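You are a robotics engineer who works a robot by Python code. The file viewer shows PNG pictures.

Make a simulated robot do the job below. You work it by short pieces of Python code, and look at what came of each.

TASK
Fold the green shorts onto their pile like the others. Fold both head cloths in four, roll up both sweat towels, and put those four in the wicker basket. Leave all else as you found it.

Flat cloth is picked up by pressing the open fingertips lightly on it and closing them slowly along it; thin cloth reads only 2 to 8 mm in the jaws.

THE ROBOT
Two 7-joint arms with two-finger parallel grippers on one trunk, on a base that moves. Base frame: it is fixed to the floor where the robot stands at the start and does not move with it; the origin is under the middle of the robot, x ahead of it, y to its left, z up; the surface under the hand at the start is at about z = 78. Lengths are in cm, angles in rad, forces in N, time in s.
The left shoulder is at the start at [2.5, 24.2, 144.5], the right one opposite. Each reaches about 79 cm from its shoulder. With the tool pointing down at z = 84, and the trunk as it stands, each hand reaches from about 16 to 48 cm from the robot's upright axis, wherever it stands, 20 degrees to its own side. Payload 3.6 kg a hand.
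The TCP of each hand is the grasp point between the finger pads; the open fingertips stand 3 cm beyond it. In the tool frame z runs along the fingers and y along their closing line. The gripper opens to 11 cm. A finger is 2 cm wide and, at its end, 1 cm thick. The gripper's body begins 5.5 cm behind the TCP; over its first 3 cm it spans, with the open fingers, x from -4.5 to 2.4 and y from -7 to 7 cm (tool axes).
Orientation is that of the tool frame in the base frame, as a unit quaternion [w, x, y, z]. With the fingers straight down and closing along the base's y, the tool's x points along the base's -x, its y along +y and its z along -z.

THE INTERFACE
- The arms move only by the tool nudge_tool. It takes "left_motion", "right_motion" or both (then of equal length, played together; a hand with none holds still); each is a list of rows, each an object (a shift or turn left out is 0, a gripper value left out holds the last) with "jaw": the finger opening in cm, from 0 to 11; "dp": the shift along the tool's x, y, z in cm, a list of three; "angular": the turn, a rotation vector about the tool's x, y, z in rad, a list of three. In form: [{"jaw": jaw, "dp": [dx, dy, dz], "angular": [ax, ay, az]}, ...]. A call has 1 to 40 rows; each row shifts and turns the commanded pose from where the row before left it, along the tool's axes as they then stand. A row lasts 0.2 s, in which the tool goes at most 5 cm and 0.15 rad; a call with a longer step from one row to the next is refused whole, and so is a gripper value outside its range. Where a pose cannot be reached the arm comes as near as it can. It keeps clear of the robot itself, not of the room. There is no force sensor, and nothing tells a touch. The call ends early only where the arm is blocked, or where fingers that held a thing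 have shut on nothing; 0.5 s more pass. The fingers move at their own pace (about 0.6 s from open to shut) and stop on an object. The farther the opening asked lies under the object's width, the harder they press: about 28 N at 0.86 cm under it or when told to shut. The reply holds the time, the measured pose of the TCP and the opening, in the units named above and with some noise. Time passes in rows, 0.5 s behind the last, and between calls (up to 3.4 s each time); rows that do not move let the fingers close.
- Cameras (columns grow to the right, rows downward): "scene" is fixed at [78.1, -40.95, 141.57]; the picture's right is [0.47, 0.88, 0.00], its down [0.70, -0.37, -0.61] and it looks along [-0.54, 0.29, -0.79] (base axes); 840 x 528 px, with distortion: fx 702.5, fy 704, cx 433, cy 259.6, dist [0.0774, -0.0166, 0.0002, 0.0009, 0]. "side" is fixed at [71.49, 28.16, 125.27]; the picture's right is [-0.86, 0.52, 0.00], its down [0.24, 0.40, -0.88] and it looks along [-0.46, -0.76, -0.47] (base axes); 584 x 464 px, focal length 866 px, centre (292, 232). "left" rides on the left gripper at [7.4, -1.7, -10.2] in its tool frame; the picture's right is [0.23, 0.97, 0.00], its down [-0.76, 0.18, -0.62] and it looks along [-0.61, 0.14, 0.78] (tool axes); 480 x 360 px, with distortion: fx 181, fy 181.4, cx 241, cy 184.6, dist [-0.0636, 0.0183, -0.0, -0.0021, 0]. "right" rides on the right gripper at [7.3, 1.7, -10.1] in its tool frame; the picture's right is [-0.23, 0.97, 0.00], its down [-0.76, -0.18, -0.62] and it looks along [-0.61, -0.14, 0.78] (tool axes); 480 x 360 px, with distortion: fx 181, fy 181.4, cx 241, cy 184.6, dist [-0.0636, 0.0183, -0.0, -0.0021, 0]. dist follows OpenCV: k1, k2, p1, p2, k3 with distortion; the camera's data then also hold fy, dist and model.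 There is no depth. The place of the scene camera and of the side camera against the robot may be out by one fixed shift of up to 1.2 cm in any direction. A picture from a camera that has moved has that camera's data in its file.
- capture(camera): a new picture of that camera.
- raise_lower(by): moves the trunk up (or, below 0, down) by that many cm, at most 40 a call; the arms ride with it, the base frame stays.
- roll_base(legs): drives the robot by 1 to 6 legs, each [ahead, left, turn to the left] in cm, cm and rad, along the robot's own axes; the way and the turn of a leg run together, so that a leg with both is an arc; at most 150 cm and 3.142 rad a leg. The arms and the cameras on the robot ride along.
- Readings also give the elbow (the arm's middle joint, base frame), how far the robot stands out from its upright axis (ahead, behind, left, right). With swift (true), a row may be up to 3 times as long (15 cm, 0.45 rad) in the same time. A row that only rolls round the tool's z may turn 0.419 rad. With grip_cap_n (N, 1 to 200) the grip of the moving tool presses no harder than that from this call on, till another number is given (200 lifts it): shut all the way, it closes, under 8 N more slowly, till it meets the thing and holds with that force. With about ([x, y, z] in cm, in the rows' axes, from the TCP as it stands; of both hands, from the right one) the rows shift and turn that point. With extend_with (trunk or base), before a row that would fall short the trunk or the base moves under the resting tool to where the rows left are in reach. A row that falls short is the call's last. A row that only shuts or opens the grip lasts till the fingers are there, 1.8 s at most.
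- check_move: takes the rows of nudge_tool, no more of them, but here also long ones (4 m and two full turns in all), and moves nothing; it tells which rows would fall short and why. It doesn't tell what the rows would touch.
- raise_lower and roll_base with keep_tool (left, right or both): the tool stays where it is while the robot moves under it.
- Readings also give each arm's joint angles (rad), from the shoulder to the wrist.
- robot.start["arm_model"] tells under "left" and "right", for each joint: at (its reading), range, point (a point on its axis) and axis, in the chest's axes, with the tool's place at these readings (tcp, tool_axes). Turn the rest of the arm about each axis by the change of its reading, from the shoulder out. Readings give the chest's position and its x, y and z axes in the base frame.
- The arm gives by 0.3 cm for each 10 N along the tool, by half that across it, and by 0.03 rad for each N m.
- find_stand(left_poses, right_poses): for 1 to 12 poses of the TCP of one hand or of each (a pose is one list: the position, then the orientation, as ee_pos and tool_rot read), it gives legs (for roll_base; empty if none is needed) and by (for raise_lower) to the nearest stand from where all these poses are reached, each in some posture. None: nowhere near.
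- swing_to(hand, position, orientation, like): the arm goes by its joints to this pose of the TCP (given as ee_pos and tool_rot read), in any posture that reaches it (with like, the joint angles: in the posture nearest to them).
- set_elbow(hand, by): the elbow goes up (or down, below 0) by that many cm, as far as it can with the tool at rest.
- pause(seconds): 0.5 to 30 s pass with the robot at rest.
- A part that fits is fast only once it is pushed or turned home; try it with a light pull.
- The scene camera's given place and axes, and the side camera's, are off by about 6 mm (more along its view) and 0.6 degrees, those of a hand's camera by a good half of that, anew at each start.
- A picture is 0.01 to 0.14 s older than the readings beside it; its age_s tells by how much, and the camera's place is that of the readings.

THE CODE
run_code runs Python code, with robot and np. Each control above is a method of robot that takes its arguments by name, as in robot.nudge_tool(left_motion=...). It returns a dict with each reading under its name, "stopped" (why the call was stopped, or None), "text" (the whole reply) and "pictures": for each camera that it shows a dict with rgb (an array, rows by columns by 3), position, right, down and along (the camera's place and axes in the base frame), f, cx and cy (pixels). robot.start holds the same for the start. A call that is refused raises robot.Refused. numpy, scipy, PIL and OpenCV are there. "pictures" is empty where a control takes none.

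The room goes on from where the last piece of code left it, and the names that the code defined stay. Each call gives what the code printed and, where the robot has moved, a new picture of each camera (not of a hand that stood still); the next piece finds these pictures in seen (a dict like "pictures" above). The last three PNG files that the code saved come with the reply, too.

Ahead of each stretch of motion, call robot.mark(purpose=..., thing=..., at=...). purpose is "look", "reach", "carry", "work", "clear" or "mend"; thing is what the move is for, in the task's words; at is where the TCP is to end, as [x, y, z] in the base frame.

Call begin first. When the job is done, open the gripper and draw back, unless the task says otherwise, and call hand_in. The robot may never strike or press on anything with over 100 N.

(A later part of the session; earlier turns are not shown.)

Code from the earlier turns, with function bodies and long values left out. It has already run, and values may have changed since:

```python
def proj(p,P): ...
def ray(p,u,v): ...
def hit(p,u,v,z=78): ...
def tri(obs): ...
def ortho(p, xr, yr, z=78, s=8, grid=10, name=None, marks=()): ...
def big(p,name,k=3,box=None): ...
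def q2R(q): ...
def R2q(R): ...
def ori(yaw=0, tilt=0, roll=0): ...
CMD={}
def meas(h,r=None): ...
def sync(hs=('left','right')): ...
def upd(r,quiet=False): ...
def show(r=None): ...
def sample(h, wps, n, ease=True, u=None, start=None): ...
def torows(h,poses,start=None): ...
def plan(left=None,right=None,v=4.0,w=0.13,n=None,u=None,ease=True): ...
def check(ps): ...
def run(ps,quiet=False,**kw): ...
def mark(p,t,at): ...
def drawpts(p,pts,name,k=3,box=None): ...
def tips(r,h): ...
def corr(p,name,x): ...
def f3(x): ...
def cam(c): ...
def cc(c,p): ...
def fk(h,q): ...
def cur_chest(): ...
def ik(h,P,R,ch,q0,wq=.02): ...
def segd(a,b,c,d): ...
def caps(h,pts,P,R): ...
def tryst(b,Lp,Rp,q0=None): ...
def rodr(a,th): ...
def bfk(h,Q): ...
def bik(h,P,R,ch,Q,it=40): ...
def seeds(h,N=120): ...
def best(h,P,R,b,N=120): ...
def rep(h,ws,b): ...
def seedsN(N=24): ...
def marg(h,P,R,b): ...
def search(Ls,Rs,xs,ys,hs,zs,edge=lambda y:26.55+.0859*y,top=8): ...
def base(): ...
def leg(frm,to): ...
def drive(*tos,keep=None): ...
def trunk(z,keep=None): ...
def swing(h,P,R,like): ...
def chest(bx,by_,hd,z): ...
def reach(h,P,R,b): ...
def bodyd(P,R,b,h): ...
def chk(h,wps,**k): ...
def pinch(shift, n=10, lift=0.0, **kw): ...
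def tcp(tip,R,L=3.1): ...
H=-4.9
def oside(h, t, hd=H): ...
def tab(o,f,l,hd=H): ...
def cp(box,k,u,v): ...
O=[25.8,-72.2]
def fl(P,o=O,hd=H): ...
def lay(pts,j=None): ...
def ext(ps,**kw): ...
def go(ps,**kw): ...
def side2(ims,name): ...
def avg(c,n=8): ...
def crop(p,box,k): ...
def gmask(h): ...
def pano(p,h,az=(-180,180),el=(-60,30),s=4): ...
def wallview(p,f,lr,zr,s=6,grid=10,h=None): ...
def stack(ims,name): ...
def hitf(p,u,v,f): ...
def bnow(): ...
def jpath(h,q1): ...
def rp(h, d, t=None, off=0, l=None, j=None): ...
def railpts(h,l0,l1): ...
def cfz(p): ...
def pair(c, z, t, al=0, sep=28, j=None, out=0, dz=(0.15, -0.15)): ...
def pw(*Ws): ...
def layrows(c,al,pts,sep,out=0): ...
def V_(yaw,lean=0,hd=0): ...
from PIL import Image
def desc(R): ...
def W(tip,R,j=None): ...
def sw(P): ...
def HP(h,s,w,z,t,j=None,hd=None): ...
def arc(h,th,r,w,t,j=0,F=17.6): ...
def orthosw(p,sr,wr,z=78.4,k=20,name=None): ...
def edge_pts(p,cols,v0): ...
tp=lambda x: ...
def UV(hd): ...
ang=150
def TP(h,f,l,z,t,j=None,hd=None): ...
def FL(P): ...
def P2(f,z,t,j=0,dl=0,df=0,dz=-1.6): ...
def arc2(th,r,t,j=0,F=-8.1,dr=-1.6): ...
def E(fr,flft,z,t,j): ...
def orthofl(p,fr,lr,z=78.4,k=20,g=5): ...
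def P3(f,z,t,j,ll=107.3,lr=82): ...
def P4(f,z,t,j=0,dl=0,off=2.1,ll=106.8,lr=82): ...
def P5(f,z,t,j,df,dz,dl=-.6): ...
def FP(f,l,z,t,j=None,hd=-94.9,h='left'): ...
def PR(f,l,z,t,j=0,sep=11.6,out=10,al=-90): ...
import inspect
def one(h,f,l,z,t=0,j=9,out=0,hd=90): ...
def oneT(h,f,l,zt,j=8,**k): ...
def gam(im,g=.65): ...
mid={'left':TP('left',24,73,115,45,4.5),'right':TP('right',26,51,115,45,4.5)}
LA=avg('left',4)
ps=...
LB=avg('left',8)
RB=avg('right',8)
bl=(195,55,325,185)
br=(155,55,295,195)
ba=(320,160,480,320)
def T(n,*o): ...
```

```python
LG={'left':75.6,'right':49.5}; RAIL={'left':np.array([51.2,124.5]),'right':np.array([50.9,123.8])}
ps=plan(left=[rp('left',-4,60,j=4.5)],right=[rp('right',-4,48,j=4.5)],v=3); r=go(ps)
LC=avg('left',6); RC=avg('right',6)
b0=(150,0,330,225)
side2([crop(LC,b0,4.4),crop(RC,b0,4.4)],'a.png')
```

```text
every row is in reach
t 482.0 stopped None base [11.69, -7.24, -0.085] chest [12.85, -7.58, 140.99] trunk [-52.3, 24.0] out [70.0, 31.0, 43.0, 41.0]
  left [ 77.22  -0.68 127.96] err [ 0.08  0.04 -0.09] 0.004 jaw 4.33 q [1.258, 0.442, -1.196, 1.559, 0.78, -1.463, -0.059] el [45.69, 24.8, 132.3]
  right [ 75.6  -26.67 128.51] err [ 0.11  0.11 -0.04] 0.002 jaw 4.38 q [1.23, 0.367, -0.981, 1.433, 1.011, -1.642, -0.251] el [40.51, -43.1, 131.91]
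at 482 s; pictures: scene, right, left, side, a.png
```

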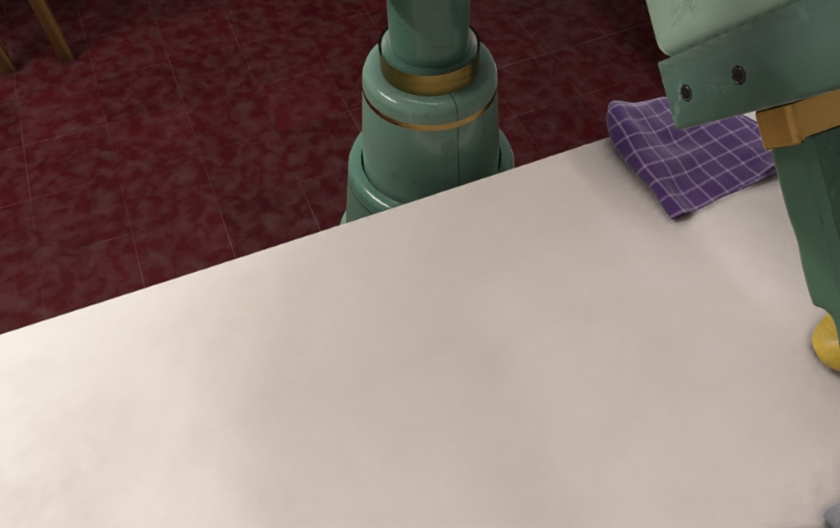

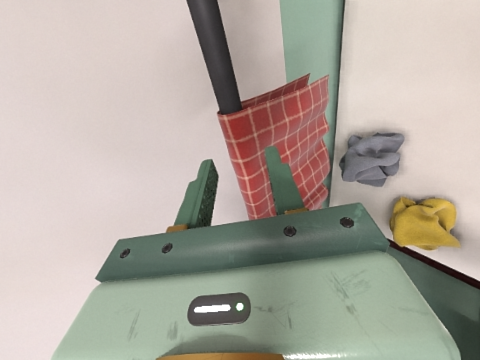

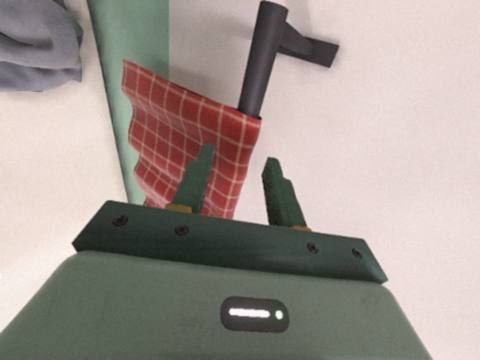

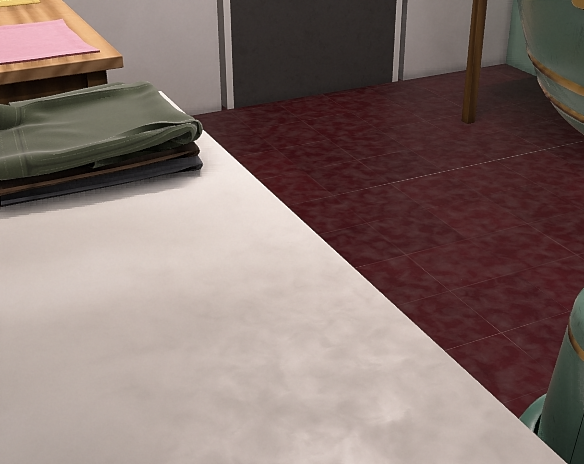

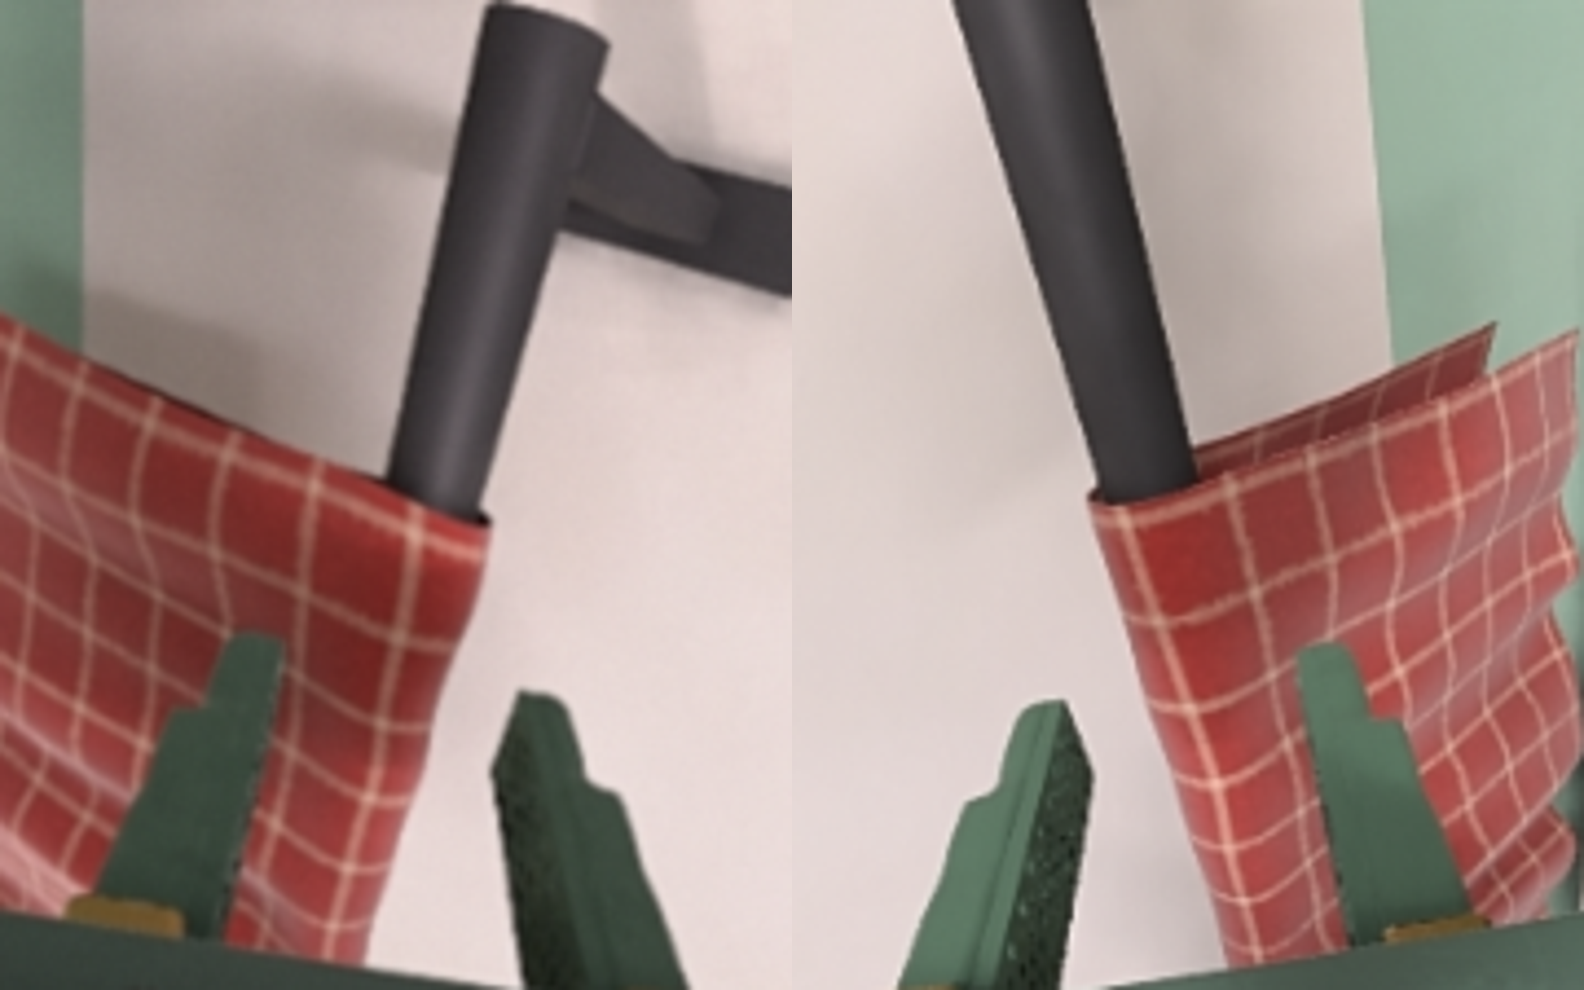

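```python
def isect(rs):
    A=np.zeros((2,2)); b=np.zeros(2)
    for c,a in rs:
        d=np.array([np.cos(a),np.sin(a)]); M=np.eye(2)-np.outer(d,d); A+=M; b+=M@c
    return np.linalg.solve(A,b)
def A_(p,box,k,pts,dx=0): return np.mean([ang(p,*cp(box,k,u-dx,v)) for u,v in pts])
D={'left':[(LC,b0,4.4,0,[(455,120),(392,478)],[(560,235),(482,512)],[(400,640),(383,727)]),(LB,bl,8,0,[(955,10),(808,425)],[(1036,165),(908,465)],[(798,610),(762,718)])],
   'right':[(RC,b0,4.4,792,[(1090,10),(1197,478)],[(958,10),(1098,485)],[(1157,622),(1187,712)]),(RB,br,8,0,[(105,5),(228,315)],[(0,100),(107,350)],[(185,518),(245,632)])]}
for h,os_ in D.items():
    rs=[];r7=[]
    for p,box,k,dx,lo,up,l7 in os_:
        a1=A_(p,box,k,lo,dx);a2=A_(p,box,k,up,dx); rs.append((cfz(p),(a1+a2)/2)); r7.append((cfz(p),A_(p,box,k,l7,dx)))
        Dd=1.0/np.sin(abs(a1-a2)/2); a=(a1+a2)/2
        print(h,'elev',round(np.degrees(a),1),'by size',np.round(cfz(p)+Dd*np.array([np.cos(a),np.sin(a)]),2),'row7 off',round(Dd*(r7[-1][1]-a),2))
    c=isect(rs); c7=isect(r7); d=c7-c
    print(h,'centre',np.round(c,2),'line7',np.round(c7,2),'rel',np.round(d,2),'lean',round(np.degrees(np.arctan2(-d[0],d[1])),1))
print(hitf(LC,*cp(b0,4.4,420,505),50.3),hitf(RC,*cp(b0,4.4,1122-792,505),50.3))
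X=T('BR',(RB,*cp(br,8,780,130)),(RC,*cp(b0,4.4,1497-792,322))); X=T('FR',(RB,*cp(br,8,903,138)),(RC,*cp(b0,4.4,1579-792,329)))
```

```text
Traceback (most recent call last):
  File "code186", line 12, in <module>
    a1=A_(p,box,k,lo,dx);a2=A_(p,box,k,up,dx); rs.append((cfz(p),(a1+a2)/2)); r7.append((cfz(p),A_(p,box,k,l7,dx)))
  File "code186", line 6, in A_
    def A_(p,box,k,pts,dx=0): return np.mean([ang(p,*cp(box,k,u-dx,v)) for u,v in pts])
                                              ~~~^^^^^^^^^^^^^^^^^^^^^
TypeError: 'int' object is not callable
at 482 s; pictures: none, as the robot has not moved
```

```python
nf=np.r_[tab([0,0],1,0),0]
def angf(p,u,v): d=ray(p,u,v); return np.arctan2(d[2],d@nf)
def cfz(p): return np.array([fl(p['position'])[0],p['position'][2]])
def A_(p,box,k,pts,dx=0): return np.mean([angf(p,*cp(box,k,u-dx,v)) for u,v in pts])
for h,os_ in D.items():
    rs=[];r7=[]
    for p,box,k,dx,lo,up,l7 in os_:
        a1=A_(p,box,k,lo,dx);a2=A_(p,box,k,up,dx); rs.append((cfz(p),(a1+a2)/2)); r7.append((cfz(p),A_(p,box,k,l7,dx)))
        Dd=1.0/np.sin(abs(a1-a2)/2); a=(a1+a2)/2
        print(h,'elev',round(np.degrees(a),1),'by size',np.round(cfz(p)+Dd*np.array([np.cos(a),np.sin(a)]),2),'row7 off',round(Dd*(r7[-1][1]-a),2))
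    c=isect(rs); c7=isect(r7); d=c7-c
    print(h,'centre',np.round(c,2),'line7',np.round(c7,2),'rel',np.round(d,2),'lean',round(np.degrees(np.arctan2(-d[0],d[1])),1))
print(hitf(LC,*cp(b0,4.4,420,505),50.3),hitf(RC,*cp(b0,4.4,1122-792,505),50.3))
X=T('BR',(RB,*cp(br,8,780,130)),(RC,*cp(b0,4.4,1497-792,322))); X=T('FR',(RB,*cp(br,8,903,138)),(RC,*cp(b0,4.4,1579-792,329)))
```

```text
left elev -24.1 by size [ 50.33 124.96] row7 off 0.12
left elev -15.0 by size [ 50.62 124.66] row7 off 0.33
left centre [ 51.61 124.39] line7 [ 50.46 125.04] rel [-1.15  0.65] lean 60.6
right elev -35.3 by size [ 50.71 124.1 ] row7 off 0.58
right elev -15.6 by size [ 49.22 124.16] row7 off 0.87
right centre [ 51.53 123.52] line7 [ 50.96 124.64] rel [-0.57  1.11] lean 27.1
[ 50.3   78.58 124.74] [ 50.3   46.05 125.16]
BR [ 51.8  46.5 109.1] [0.05 0.05]
FR [ 50.2  47.2 107. ] [0.06 0.06]
at 482 s; pictures: none, as the robot has not moved
```

```python
RAIL={'left':np.array([51.4,124.5]),'right':np.array([51.2,123.75])}; LG={'left':75.5,'right':49.3}; TL_={'left':61,'right':35}
mark('reach','red head cloth',rp('right',.7,35)[0])
ps=plan(left=[rp('left',-2.8,61),rp('left',-1.3,61),rp('left',.7,61)],right=[rp('right',-2.8,39),rp('right',-1.3,35),rp('right',.7,35)],v=1.6)
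go(ps)
LD=cam('left'); RD=cam('right')
mark('work','red head cloth',CMD['right'][0])
r=run({h:[(CMD[h][0],CMD[h][1],0.)] for h in('left','right')},grip_cap_n=10)
for h in('left','right'): print(h,'err in tool',np.round(CMD[h][1].inv().apply(meas(h)[0]-CMD[h][0]),2), np.round((CMD[h][1].inv()*meas(h)[1]).as_rotvec(),3))
LE=avg('left',3); RE=avg('right',3)
side2([crop(LD,(150,60,330,225),4),crop(RD,(150,60,330,225),4)],'a.png')
side2([crop(LE,(150,60,330,225),4),crop(RE,(150,60,330,225),4)],'b.png')
```

```text
every row is in reach
t 483.9 stopped None base [11.69, -7.24, -0.085] chest [12.84, -7.55, 140.99] trunk [-52.3, 24.0] out [74.0, 31.0, 40.0, 35.0]
  left [ 81.37  -1.08 125.59] err [ 0.    0.11 -0.07] 0.002 jaw 4.33 q [1.262, 0.361, -1.227, 1.323, 0.679, -1.253, -0.154] el [46.2, 22.4, 132.11]
  right [ 79.75 -27.25 125.65] err [ 0.1   0.09 -0.07] 0.001 jaw 4.38 q [1.347, 0.182, -0.962, 0.918, 1.155, -1.583, -0.522] el [42.9, -37.73, 135.0]
t 486.1 stopped None base [11.7, -7.24, -0.085] chest [12.85, -7.59, 140.99] trunk [-52.3, 24.0] out [73.0, 31.0, 40.0, 35.0]
  left [ 81.39  -1.12 125.62] err [ 0.02  0.07 -0.04] 0.006 jaw 2.44 q [1.26, 0.363, -1.225, 1.325, 0.668, -1.246, -0.15] el [46.2, 22.4, 132.11]
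  right [ 79.78 -27.21 125.67] err [ 0.13  0.13 -0.05] 0.003 jaw 2.42 q [1.347, 0.178, -0.962, 0.915, 1.155, -1.585, -0.522] el [42.89, -37.61, 135.1]
left err in tool [ 0.07 -0.03  0.03] [-0.01  0.   -0.  ]
right err in tool [-0.14 -0.07  0.1 ] [-0.  0.  0.]
at 487 s; pictures: scene, right, left, side, a.png, b.png
```

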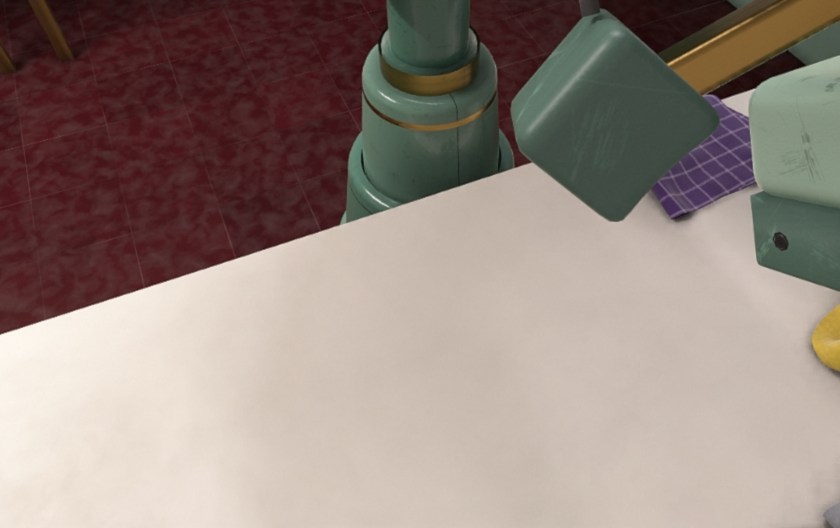

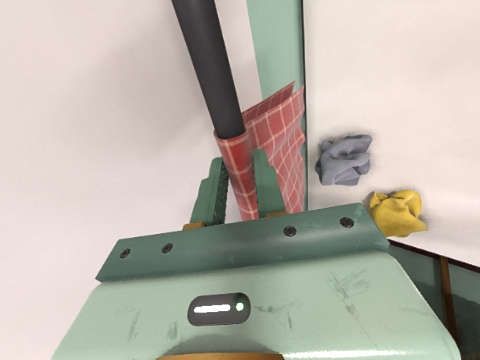

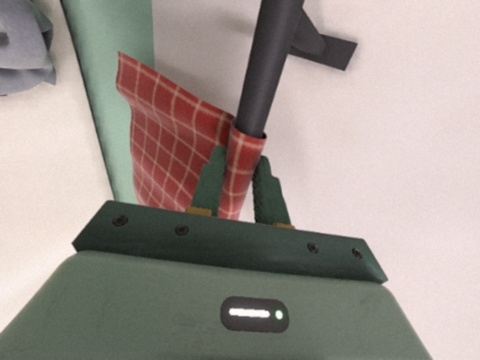

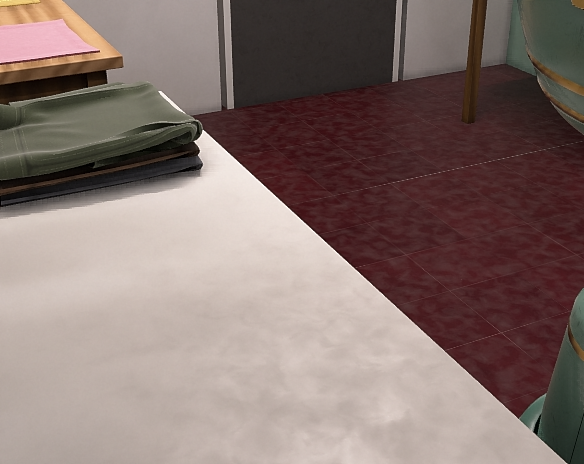

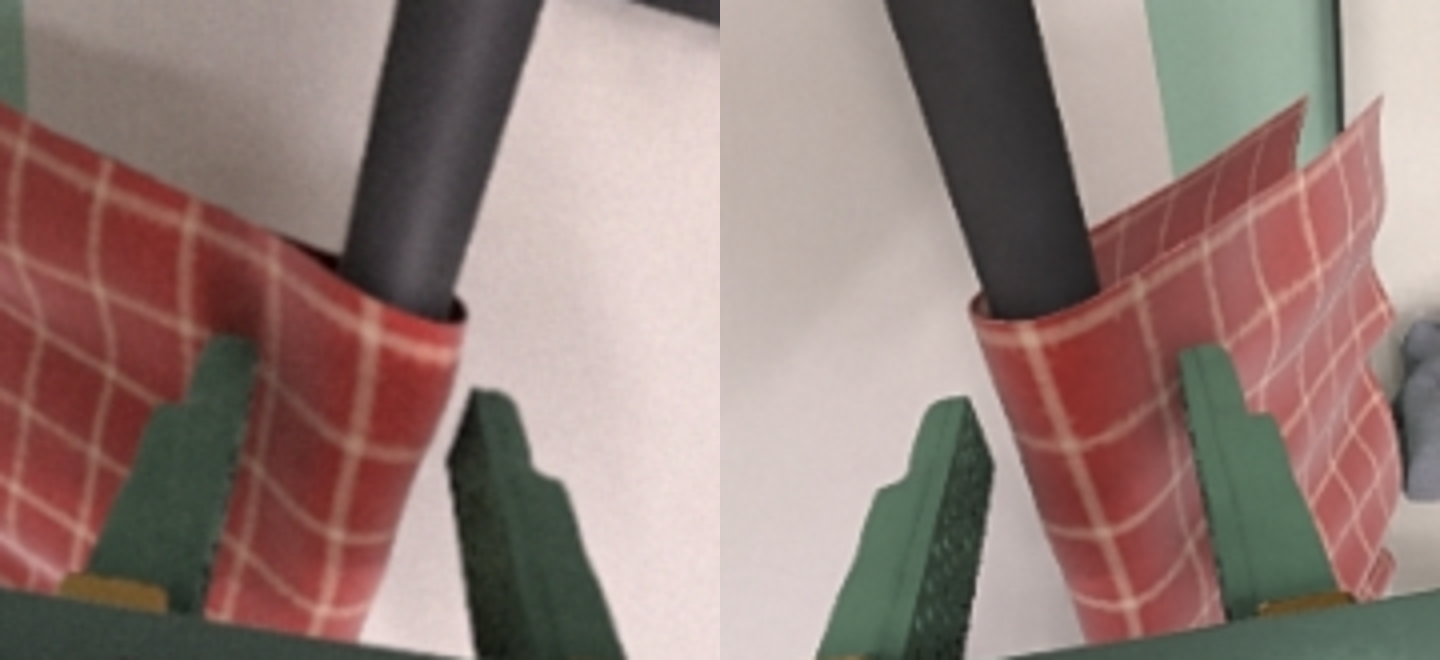

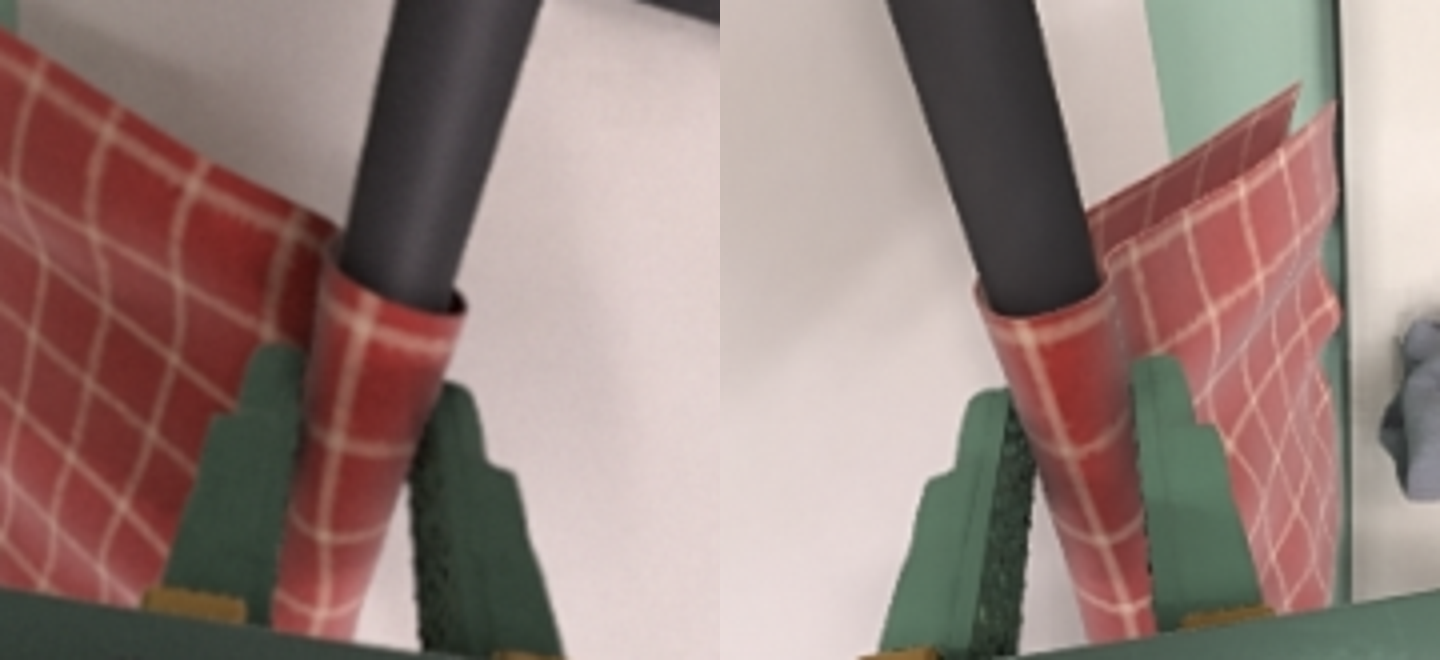

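```python
ps={h:[rp(h,d,TL_[h],0,j=0) for d in np.r_[.45,.2,np.linspace(0,-1.6,11),-2,-2.5,-3]] for h in ('left','right')}
mark('work','red head cloth',ps['right'][-1][0])
r=run(ps)
LF=cam('left'); RF=cam('right')
side2([crop(LF,(130,50,330,225),4),crop(RF,(170,50,370,225),4)],'a.png')
```

```text
t 490.4 stopped None base [11.7, -7.24, -0.085] chest [12.87, -7.57, 141.0] trunk [-52.3, 24.0] out [70.0, 31.0, 42.0, 37.0]
  left [ 78.27  -0.81 127.33] err [ 0.12  0.1  -0.13] 0.007 jaw 0.23 q [1.26, 0.429, -1.216, 1.51, 0.738, -1.401, -0.068] el [45.78, 24.4, 132.3]
  right [ 77.68 -27.07 128.71] err [ 0.14  0.08 -0.04] 0.004 jaw 0.22 q [1.349, 0.234, -0.935, 1.086, 1.225, -1.744, -0.407] el [42.58, -39.32, 135.22]
at 491 s; pictures: scene, right, left, side, a.png
```

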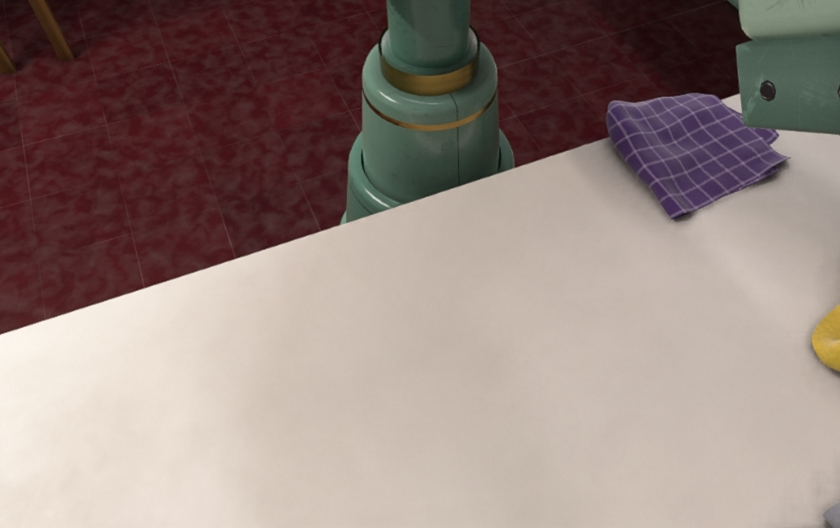

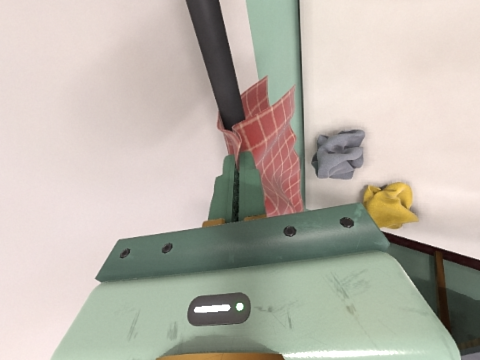

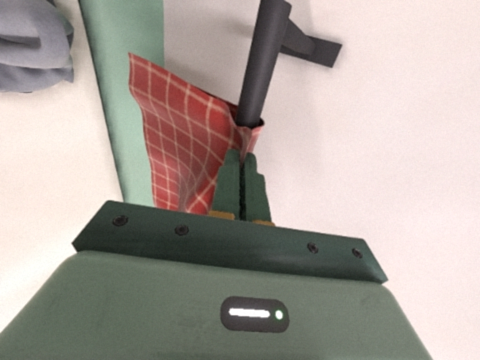

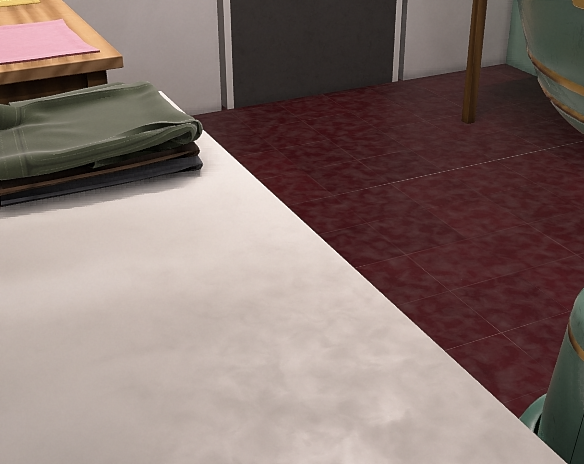

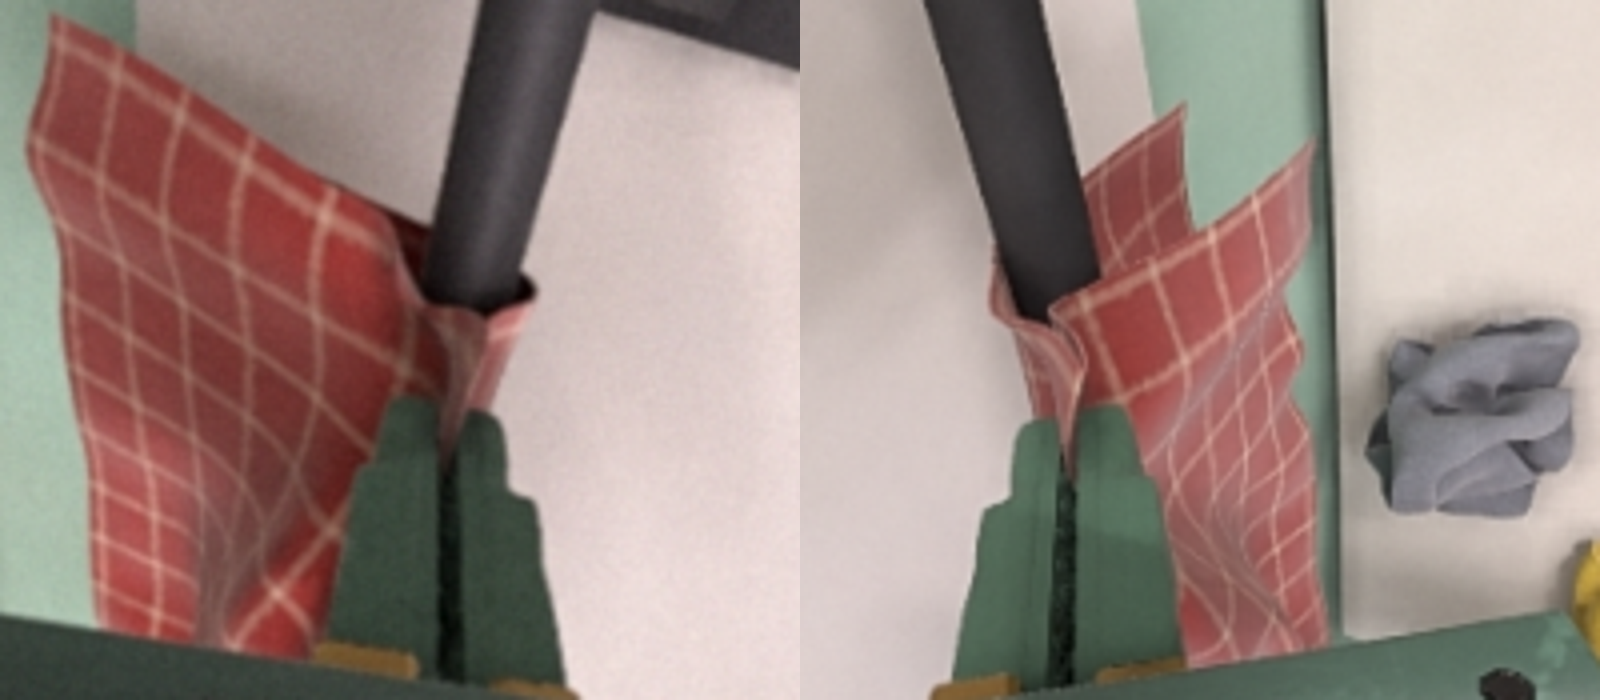

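```python
Wp=pw(pair((44,62.4),130.5,50,0,26.6),pair((37,62.4),132,50,0,27.3),pair((29,62.2),129,48,0,27.9))
mark('carry','red head cloth',Wp['right'][-1][0])
r=go(plan(**Wp,v=2.2),grip_cap_n=200)
L=cam('left'); R_=cam('right')
side2([crop(L,(60,20,330,260),3),crop(R_,(150,20,420,260),3)],'a.png')
```

```text
every row is in reach
t 494.2 stopped None base [11.69, -7.24, -0.085] chest [12.82, -7.57, 141.01] trunk [-52.3, 24.0] out [49.0, 31.0, 48.0, 49.0]
  left [ 58.96   1.44 131.1 ] err [ 0.06  0.05 -0.12] 0.004 jaw 0.21 q [1.354, 0.635, -1.211, 2.246, 1.468, -2.199, 0.559] el [44.31, 30.4, 135.7]
  right [ 56.6  -26.35 130.86] err [ 0.08  0.06 -0.06] 0.005 jaw 0.21 q [1.192, 0.658, -1.03, 2.271, 1.461, -2.269, 0.471] el [35.88, -50.89, 132.2]
at 495 s; pictures: scene, right, left, side, a.png
```

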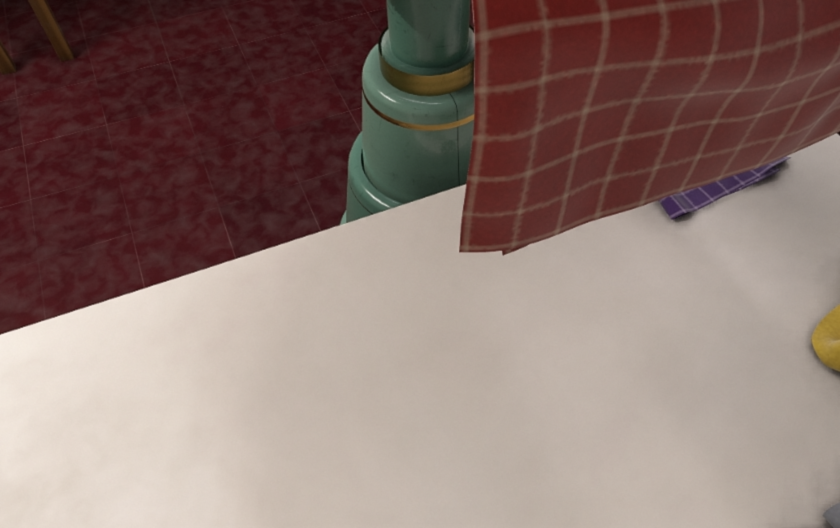

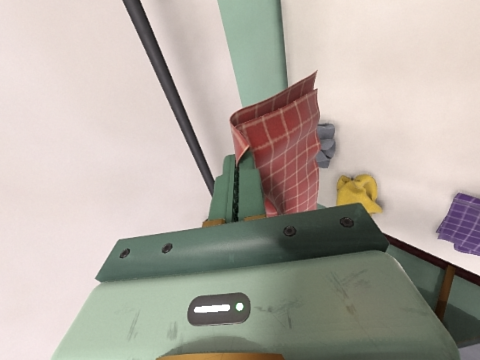

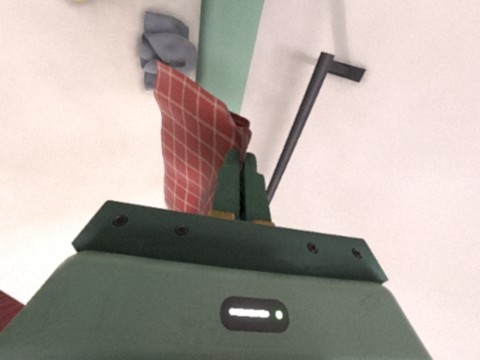

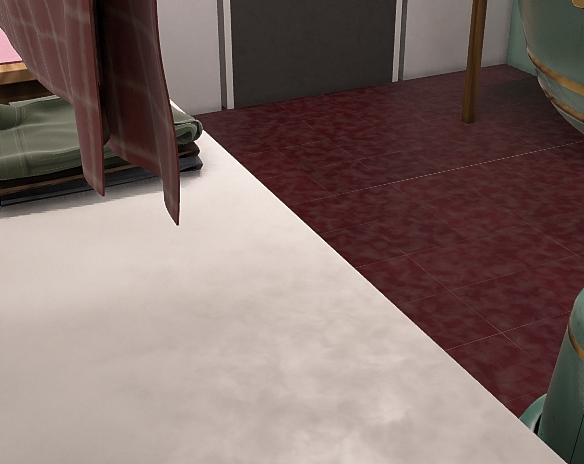

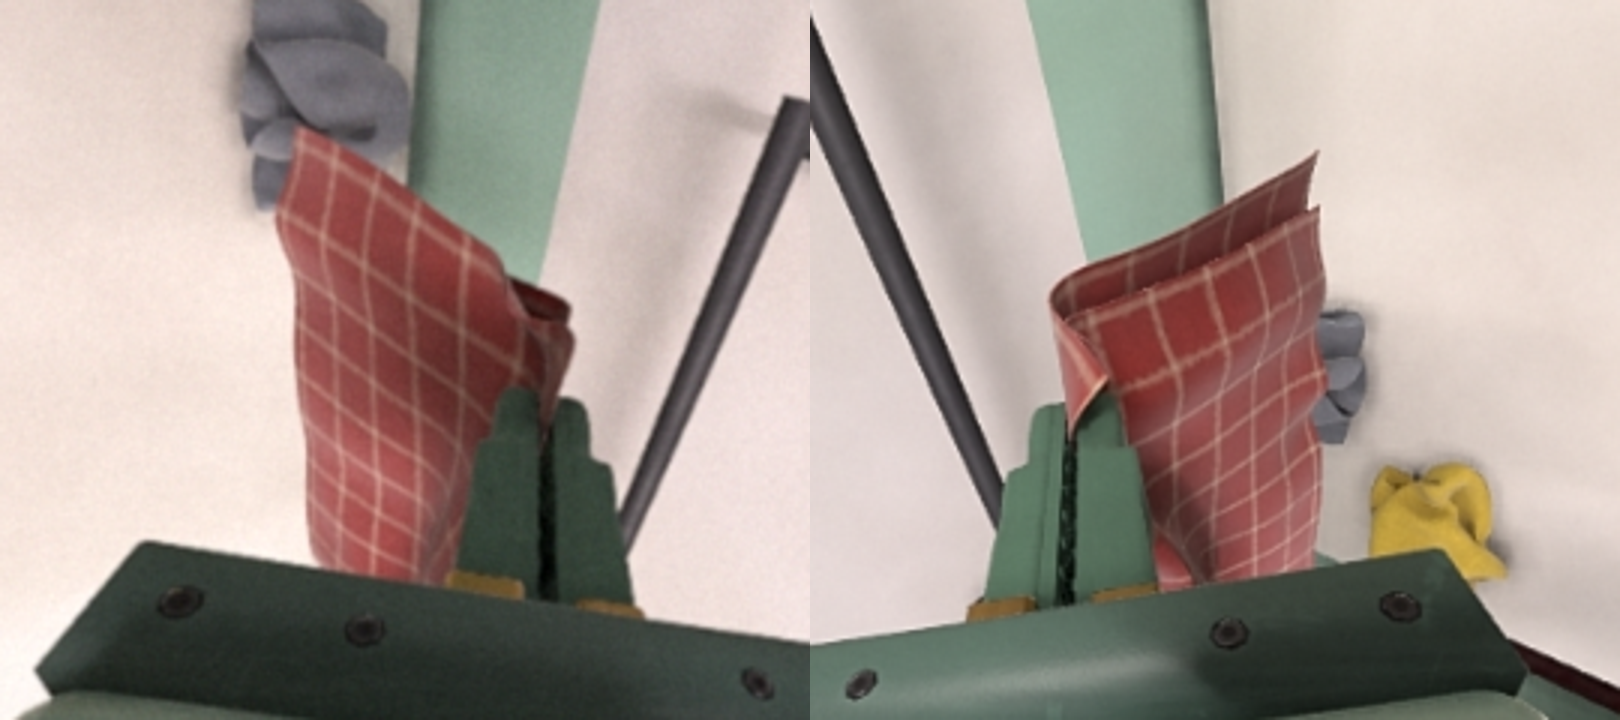

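```python
s=cam('scene'); d_=cam('side')
T('back right',(s,460,251),(R_,*cp((150,20),3,1318-810,150))); T('front right',(s,503,254),(R_,*cp((150,20),3,1320-810,206)))
T('front left',(L,*cp((60,20),3,298,128)),(d_,178,224)); print(hitf(d_,103,195,30))
print(FL(tp(meas('left'))),FL(tp(meas('right'))))
mark('carry','red head cloth',np.r_[tab(O,6,45),113])
drive((*tab(O,-39,60.5),H)); trunk(125)
print(FL(tp(meas('left'))),FL(tp(meas('right'))))
```

```text
back right [ 29.8  44.5 114.4] [0.04 0.04]
front right [ 30.2  46.8 113.5] [0.03 0.03]
front left [ 29.8  80.6 114.1] [0.41 0.41]
[ 30.    72.95 111.54]
[ 29.1  76.2 129. ] [ 29.1  48.3 128.8]
t 497.6 stopped None base [-7.84, -8.8, -0.084] chest [-6.64, -8.88, 141.02] trunk [-52.4, 24.0] out [49.0, 31.0, 48.0, 48.0]
  left [ 39.48   0.13 131.08] err [0. 0. 0.] 0.0 jaw 0.21 q [1.354, 0.639, -1.208, 2.246, 1.473, -2.196, 0.557] el [24.69, 29.19, 135.7]
  right [ 37.12 -27.64 130.87] err [0. 0. 0.] 0.0 jaw 0.21 q [1.194, 0.656, -1.031, 2.272, 1.463, -2.274, 0.475] el [16.39, -52.19, 132.2]
t 500.2 stopped None base [-7.83, -8.8, -0.084] chest [-4.07, -9.12, 124.99] trunk [-36.3, 40.0] out [49.0, 31.0, 48.0, 50.0]
  left [ 39.38   0.16 115.18] err [0. 0. 0.] 0.0 jaw 0.21 q [1.651, 0.688, -1.433, 2.34, 1.525, -2.1, 0.698] el [27.3, 30.09, 124.8]
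  right [ 36.99 -27.66 114.96] err [0. 0. 0.] 0.0 jaw 0.21 q [1.531, 0.749, -1.309, 2.368, 1.513, -2.142, 0.628] el [18.82, -54.59, 122.19]
[  9.6  73.2 113.1] [  9.6  45.3 112.9]
at 500 s; pictures: scene, right, left, side
```

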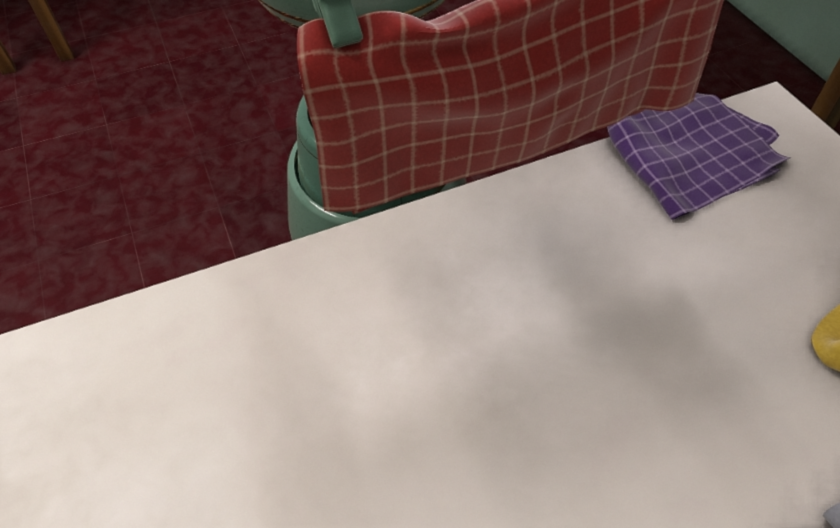

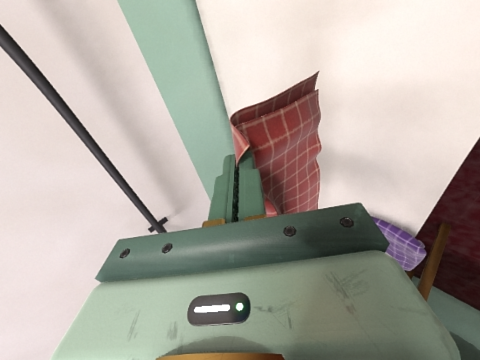

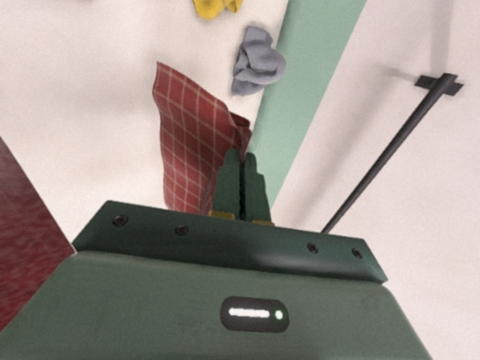

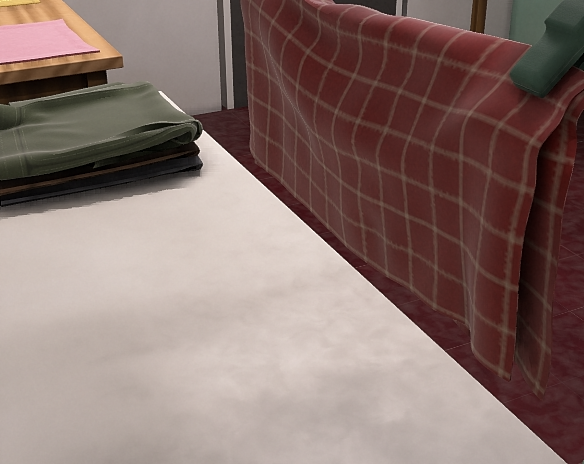

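```python
C1=(1.0,59.3)
Wl=layrows(C1,0,[(21,95.6,45,0),(19,92.8,45,0),(14.5,91,45,0),(9.5,87.8,44,0),(5,84,43,0),(2,81.2,42,0),(0,79.7,42,0)],28.0)
mark('work','red head cloth',Wl['right'][-1][0])
ps=plan(left=Wl['left'][:1],right=Wl['right'][:1],v=3.2); ps=ext(ps,left=Wl['left'][1:],right=Wl['right'][1:],v=2.0)
r=go(ps)
s=cam('scene'); Image.fromarray(orthofl(s,(-10,24),(36,84),78.3,20)).save('a.png')
```

```text
every row is in reach
t 506.2 stopped None base [-7.83, -8.8, -0.084] chest [-4.05, -9.12, 125.06] trunk [-36.3, 40.0] out [41.0, 31.0, 47.0, 49.0]
  left [30.92  0.85 82.11] err [-0.07 -0.07 -0.04] 0.006 jaw 0.21 q [0.836, 0.639, -1.738, 2.046, 0.424, -1.698, 0.668] el [18.91, 29.61, 104.79]
  right [ 28.64 -26.94  81.77] err [ 0.04  0.03 -0.08] 0.005 jaw 0.21 q [0.728, 0.712, -1.621, 2.056, 0.34, -1.616, 0.55] el [9.22, -52.7, 104.19]
at 506 s; pictures: scene, right, left, side, a.png
```

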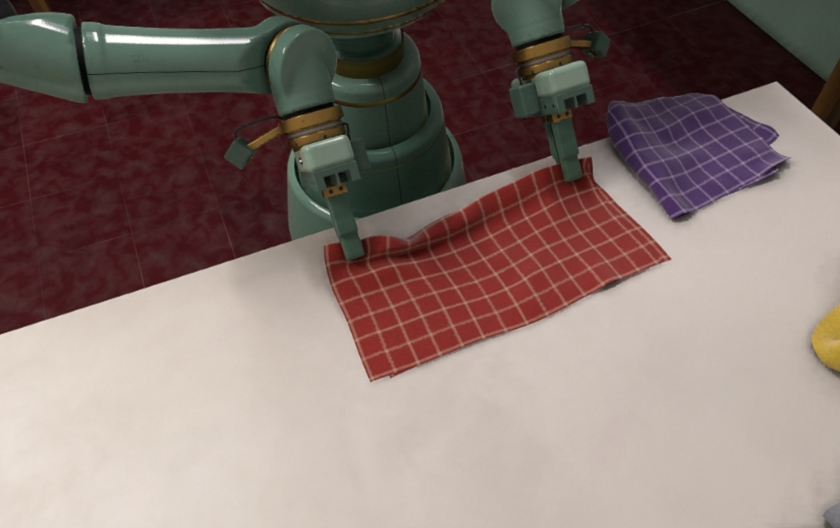

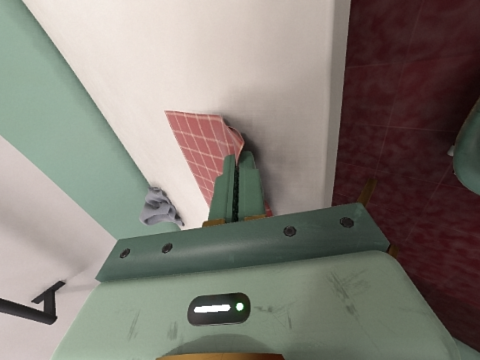

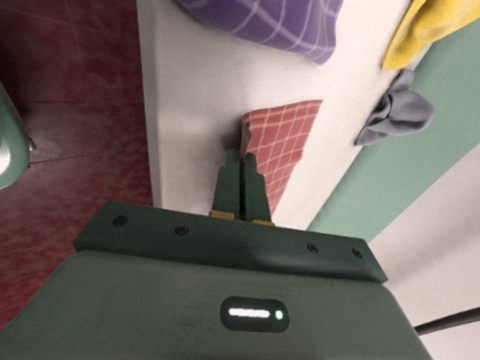

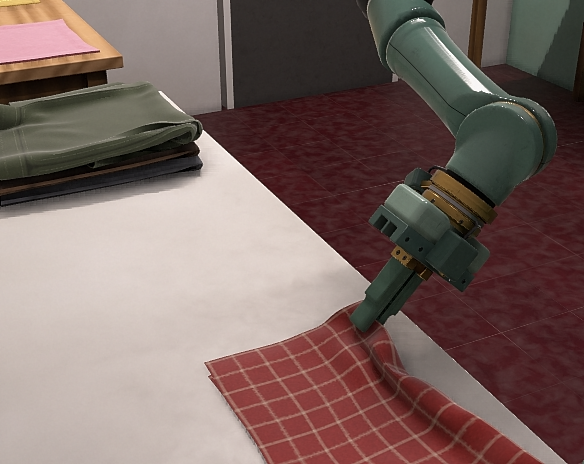

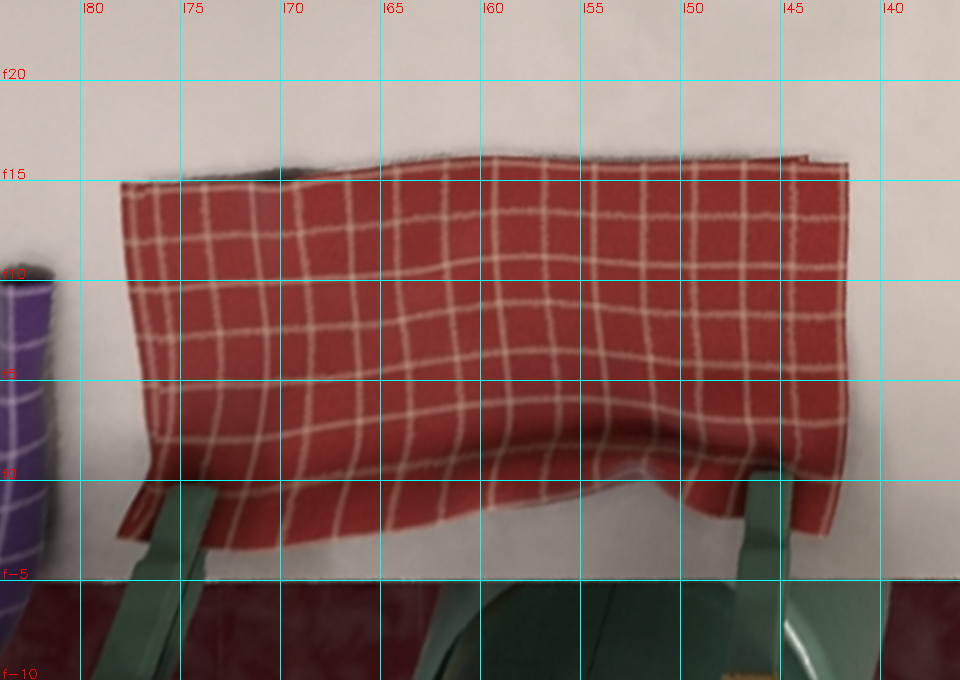

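```python
mark('clear','red head cloth',[*tab(O,-4,45),89])
rel=[(0,79.7,42,0),(0,79.8,42,1.5),(-.3,80.1,41,2.6),(-1.6,80.9,37,2.8),(-2.8,82.5,31,3),(-3.2,86.5,24,5)]
Wl=layrows(C1,0,rel,28.5)
ps=plan(**Wl,n=12,u=[0,.12,.28,.42,.6,.78,1])
r=go(ps)
s=avg('scene',3); Image.fromarray(orthofl(s,(-10,24),(36,84),78.3,20)).save('a.png')
```

```text
every row is in reach
t 509.3 stopped None base [-7.83, -8.8, -0.084] chest [-4.03, -9.11, 125.01] trunk [-36.3, 40.0] out [40.0, 31.0, 48.0, 50.0]
  left [28.61  1.36 89.45] err [-0.02 -0.02 -0.03] 0.005 jaw 5.07 q [0.983, 0.702, -1.573, 2.281, 1.086, -1.916, 0.621] el [21.3, 30.99, 108.58]
  right [ 26.22 -26.99  89.09] err [ 0.02  0.03 -0.09] 0.004 jaw 4.84 q [0.869, 0.77, -1.463, 2.3, 1.035, -1.899, 0.522] el [11.4, -54.39, 107.62]
at 509 s; pictures: scene, right, left, side, a.png
```

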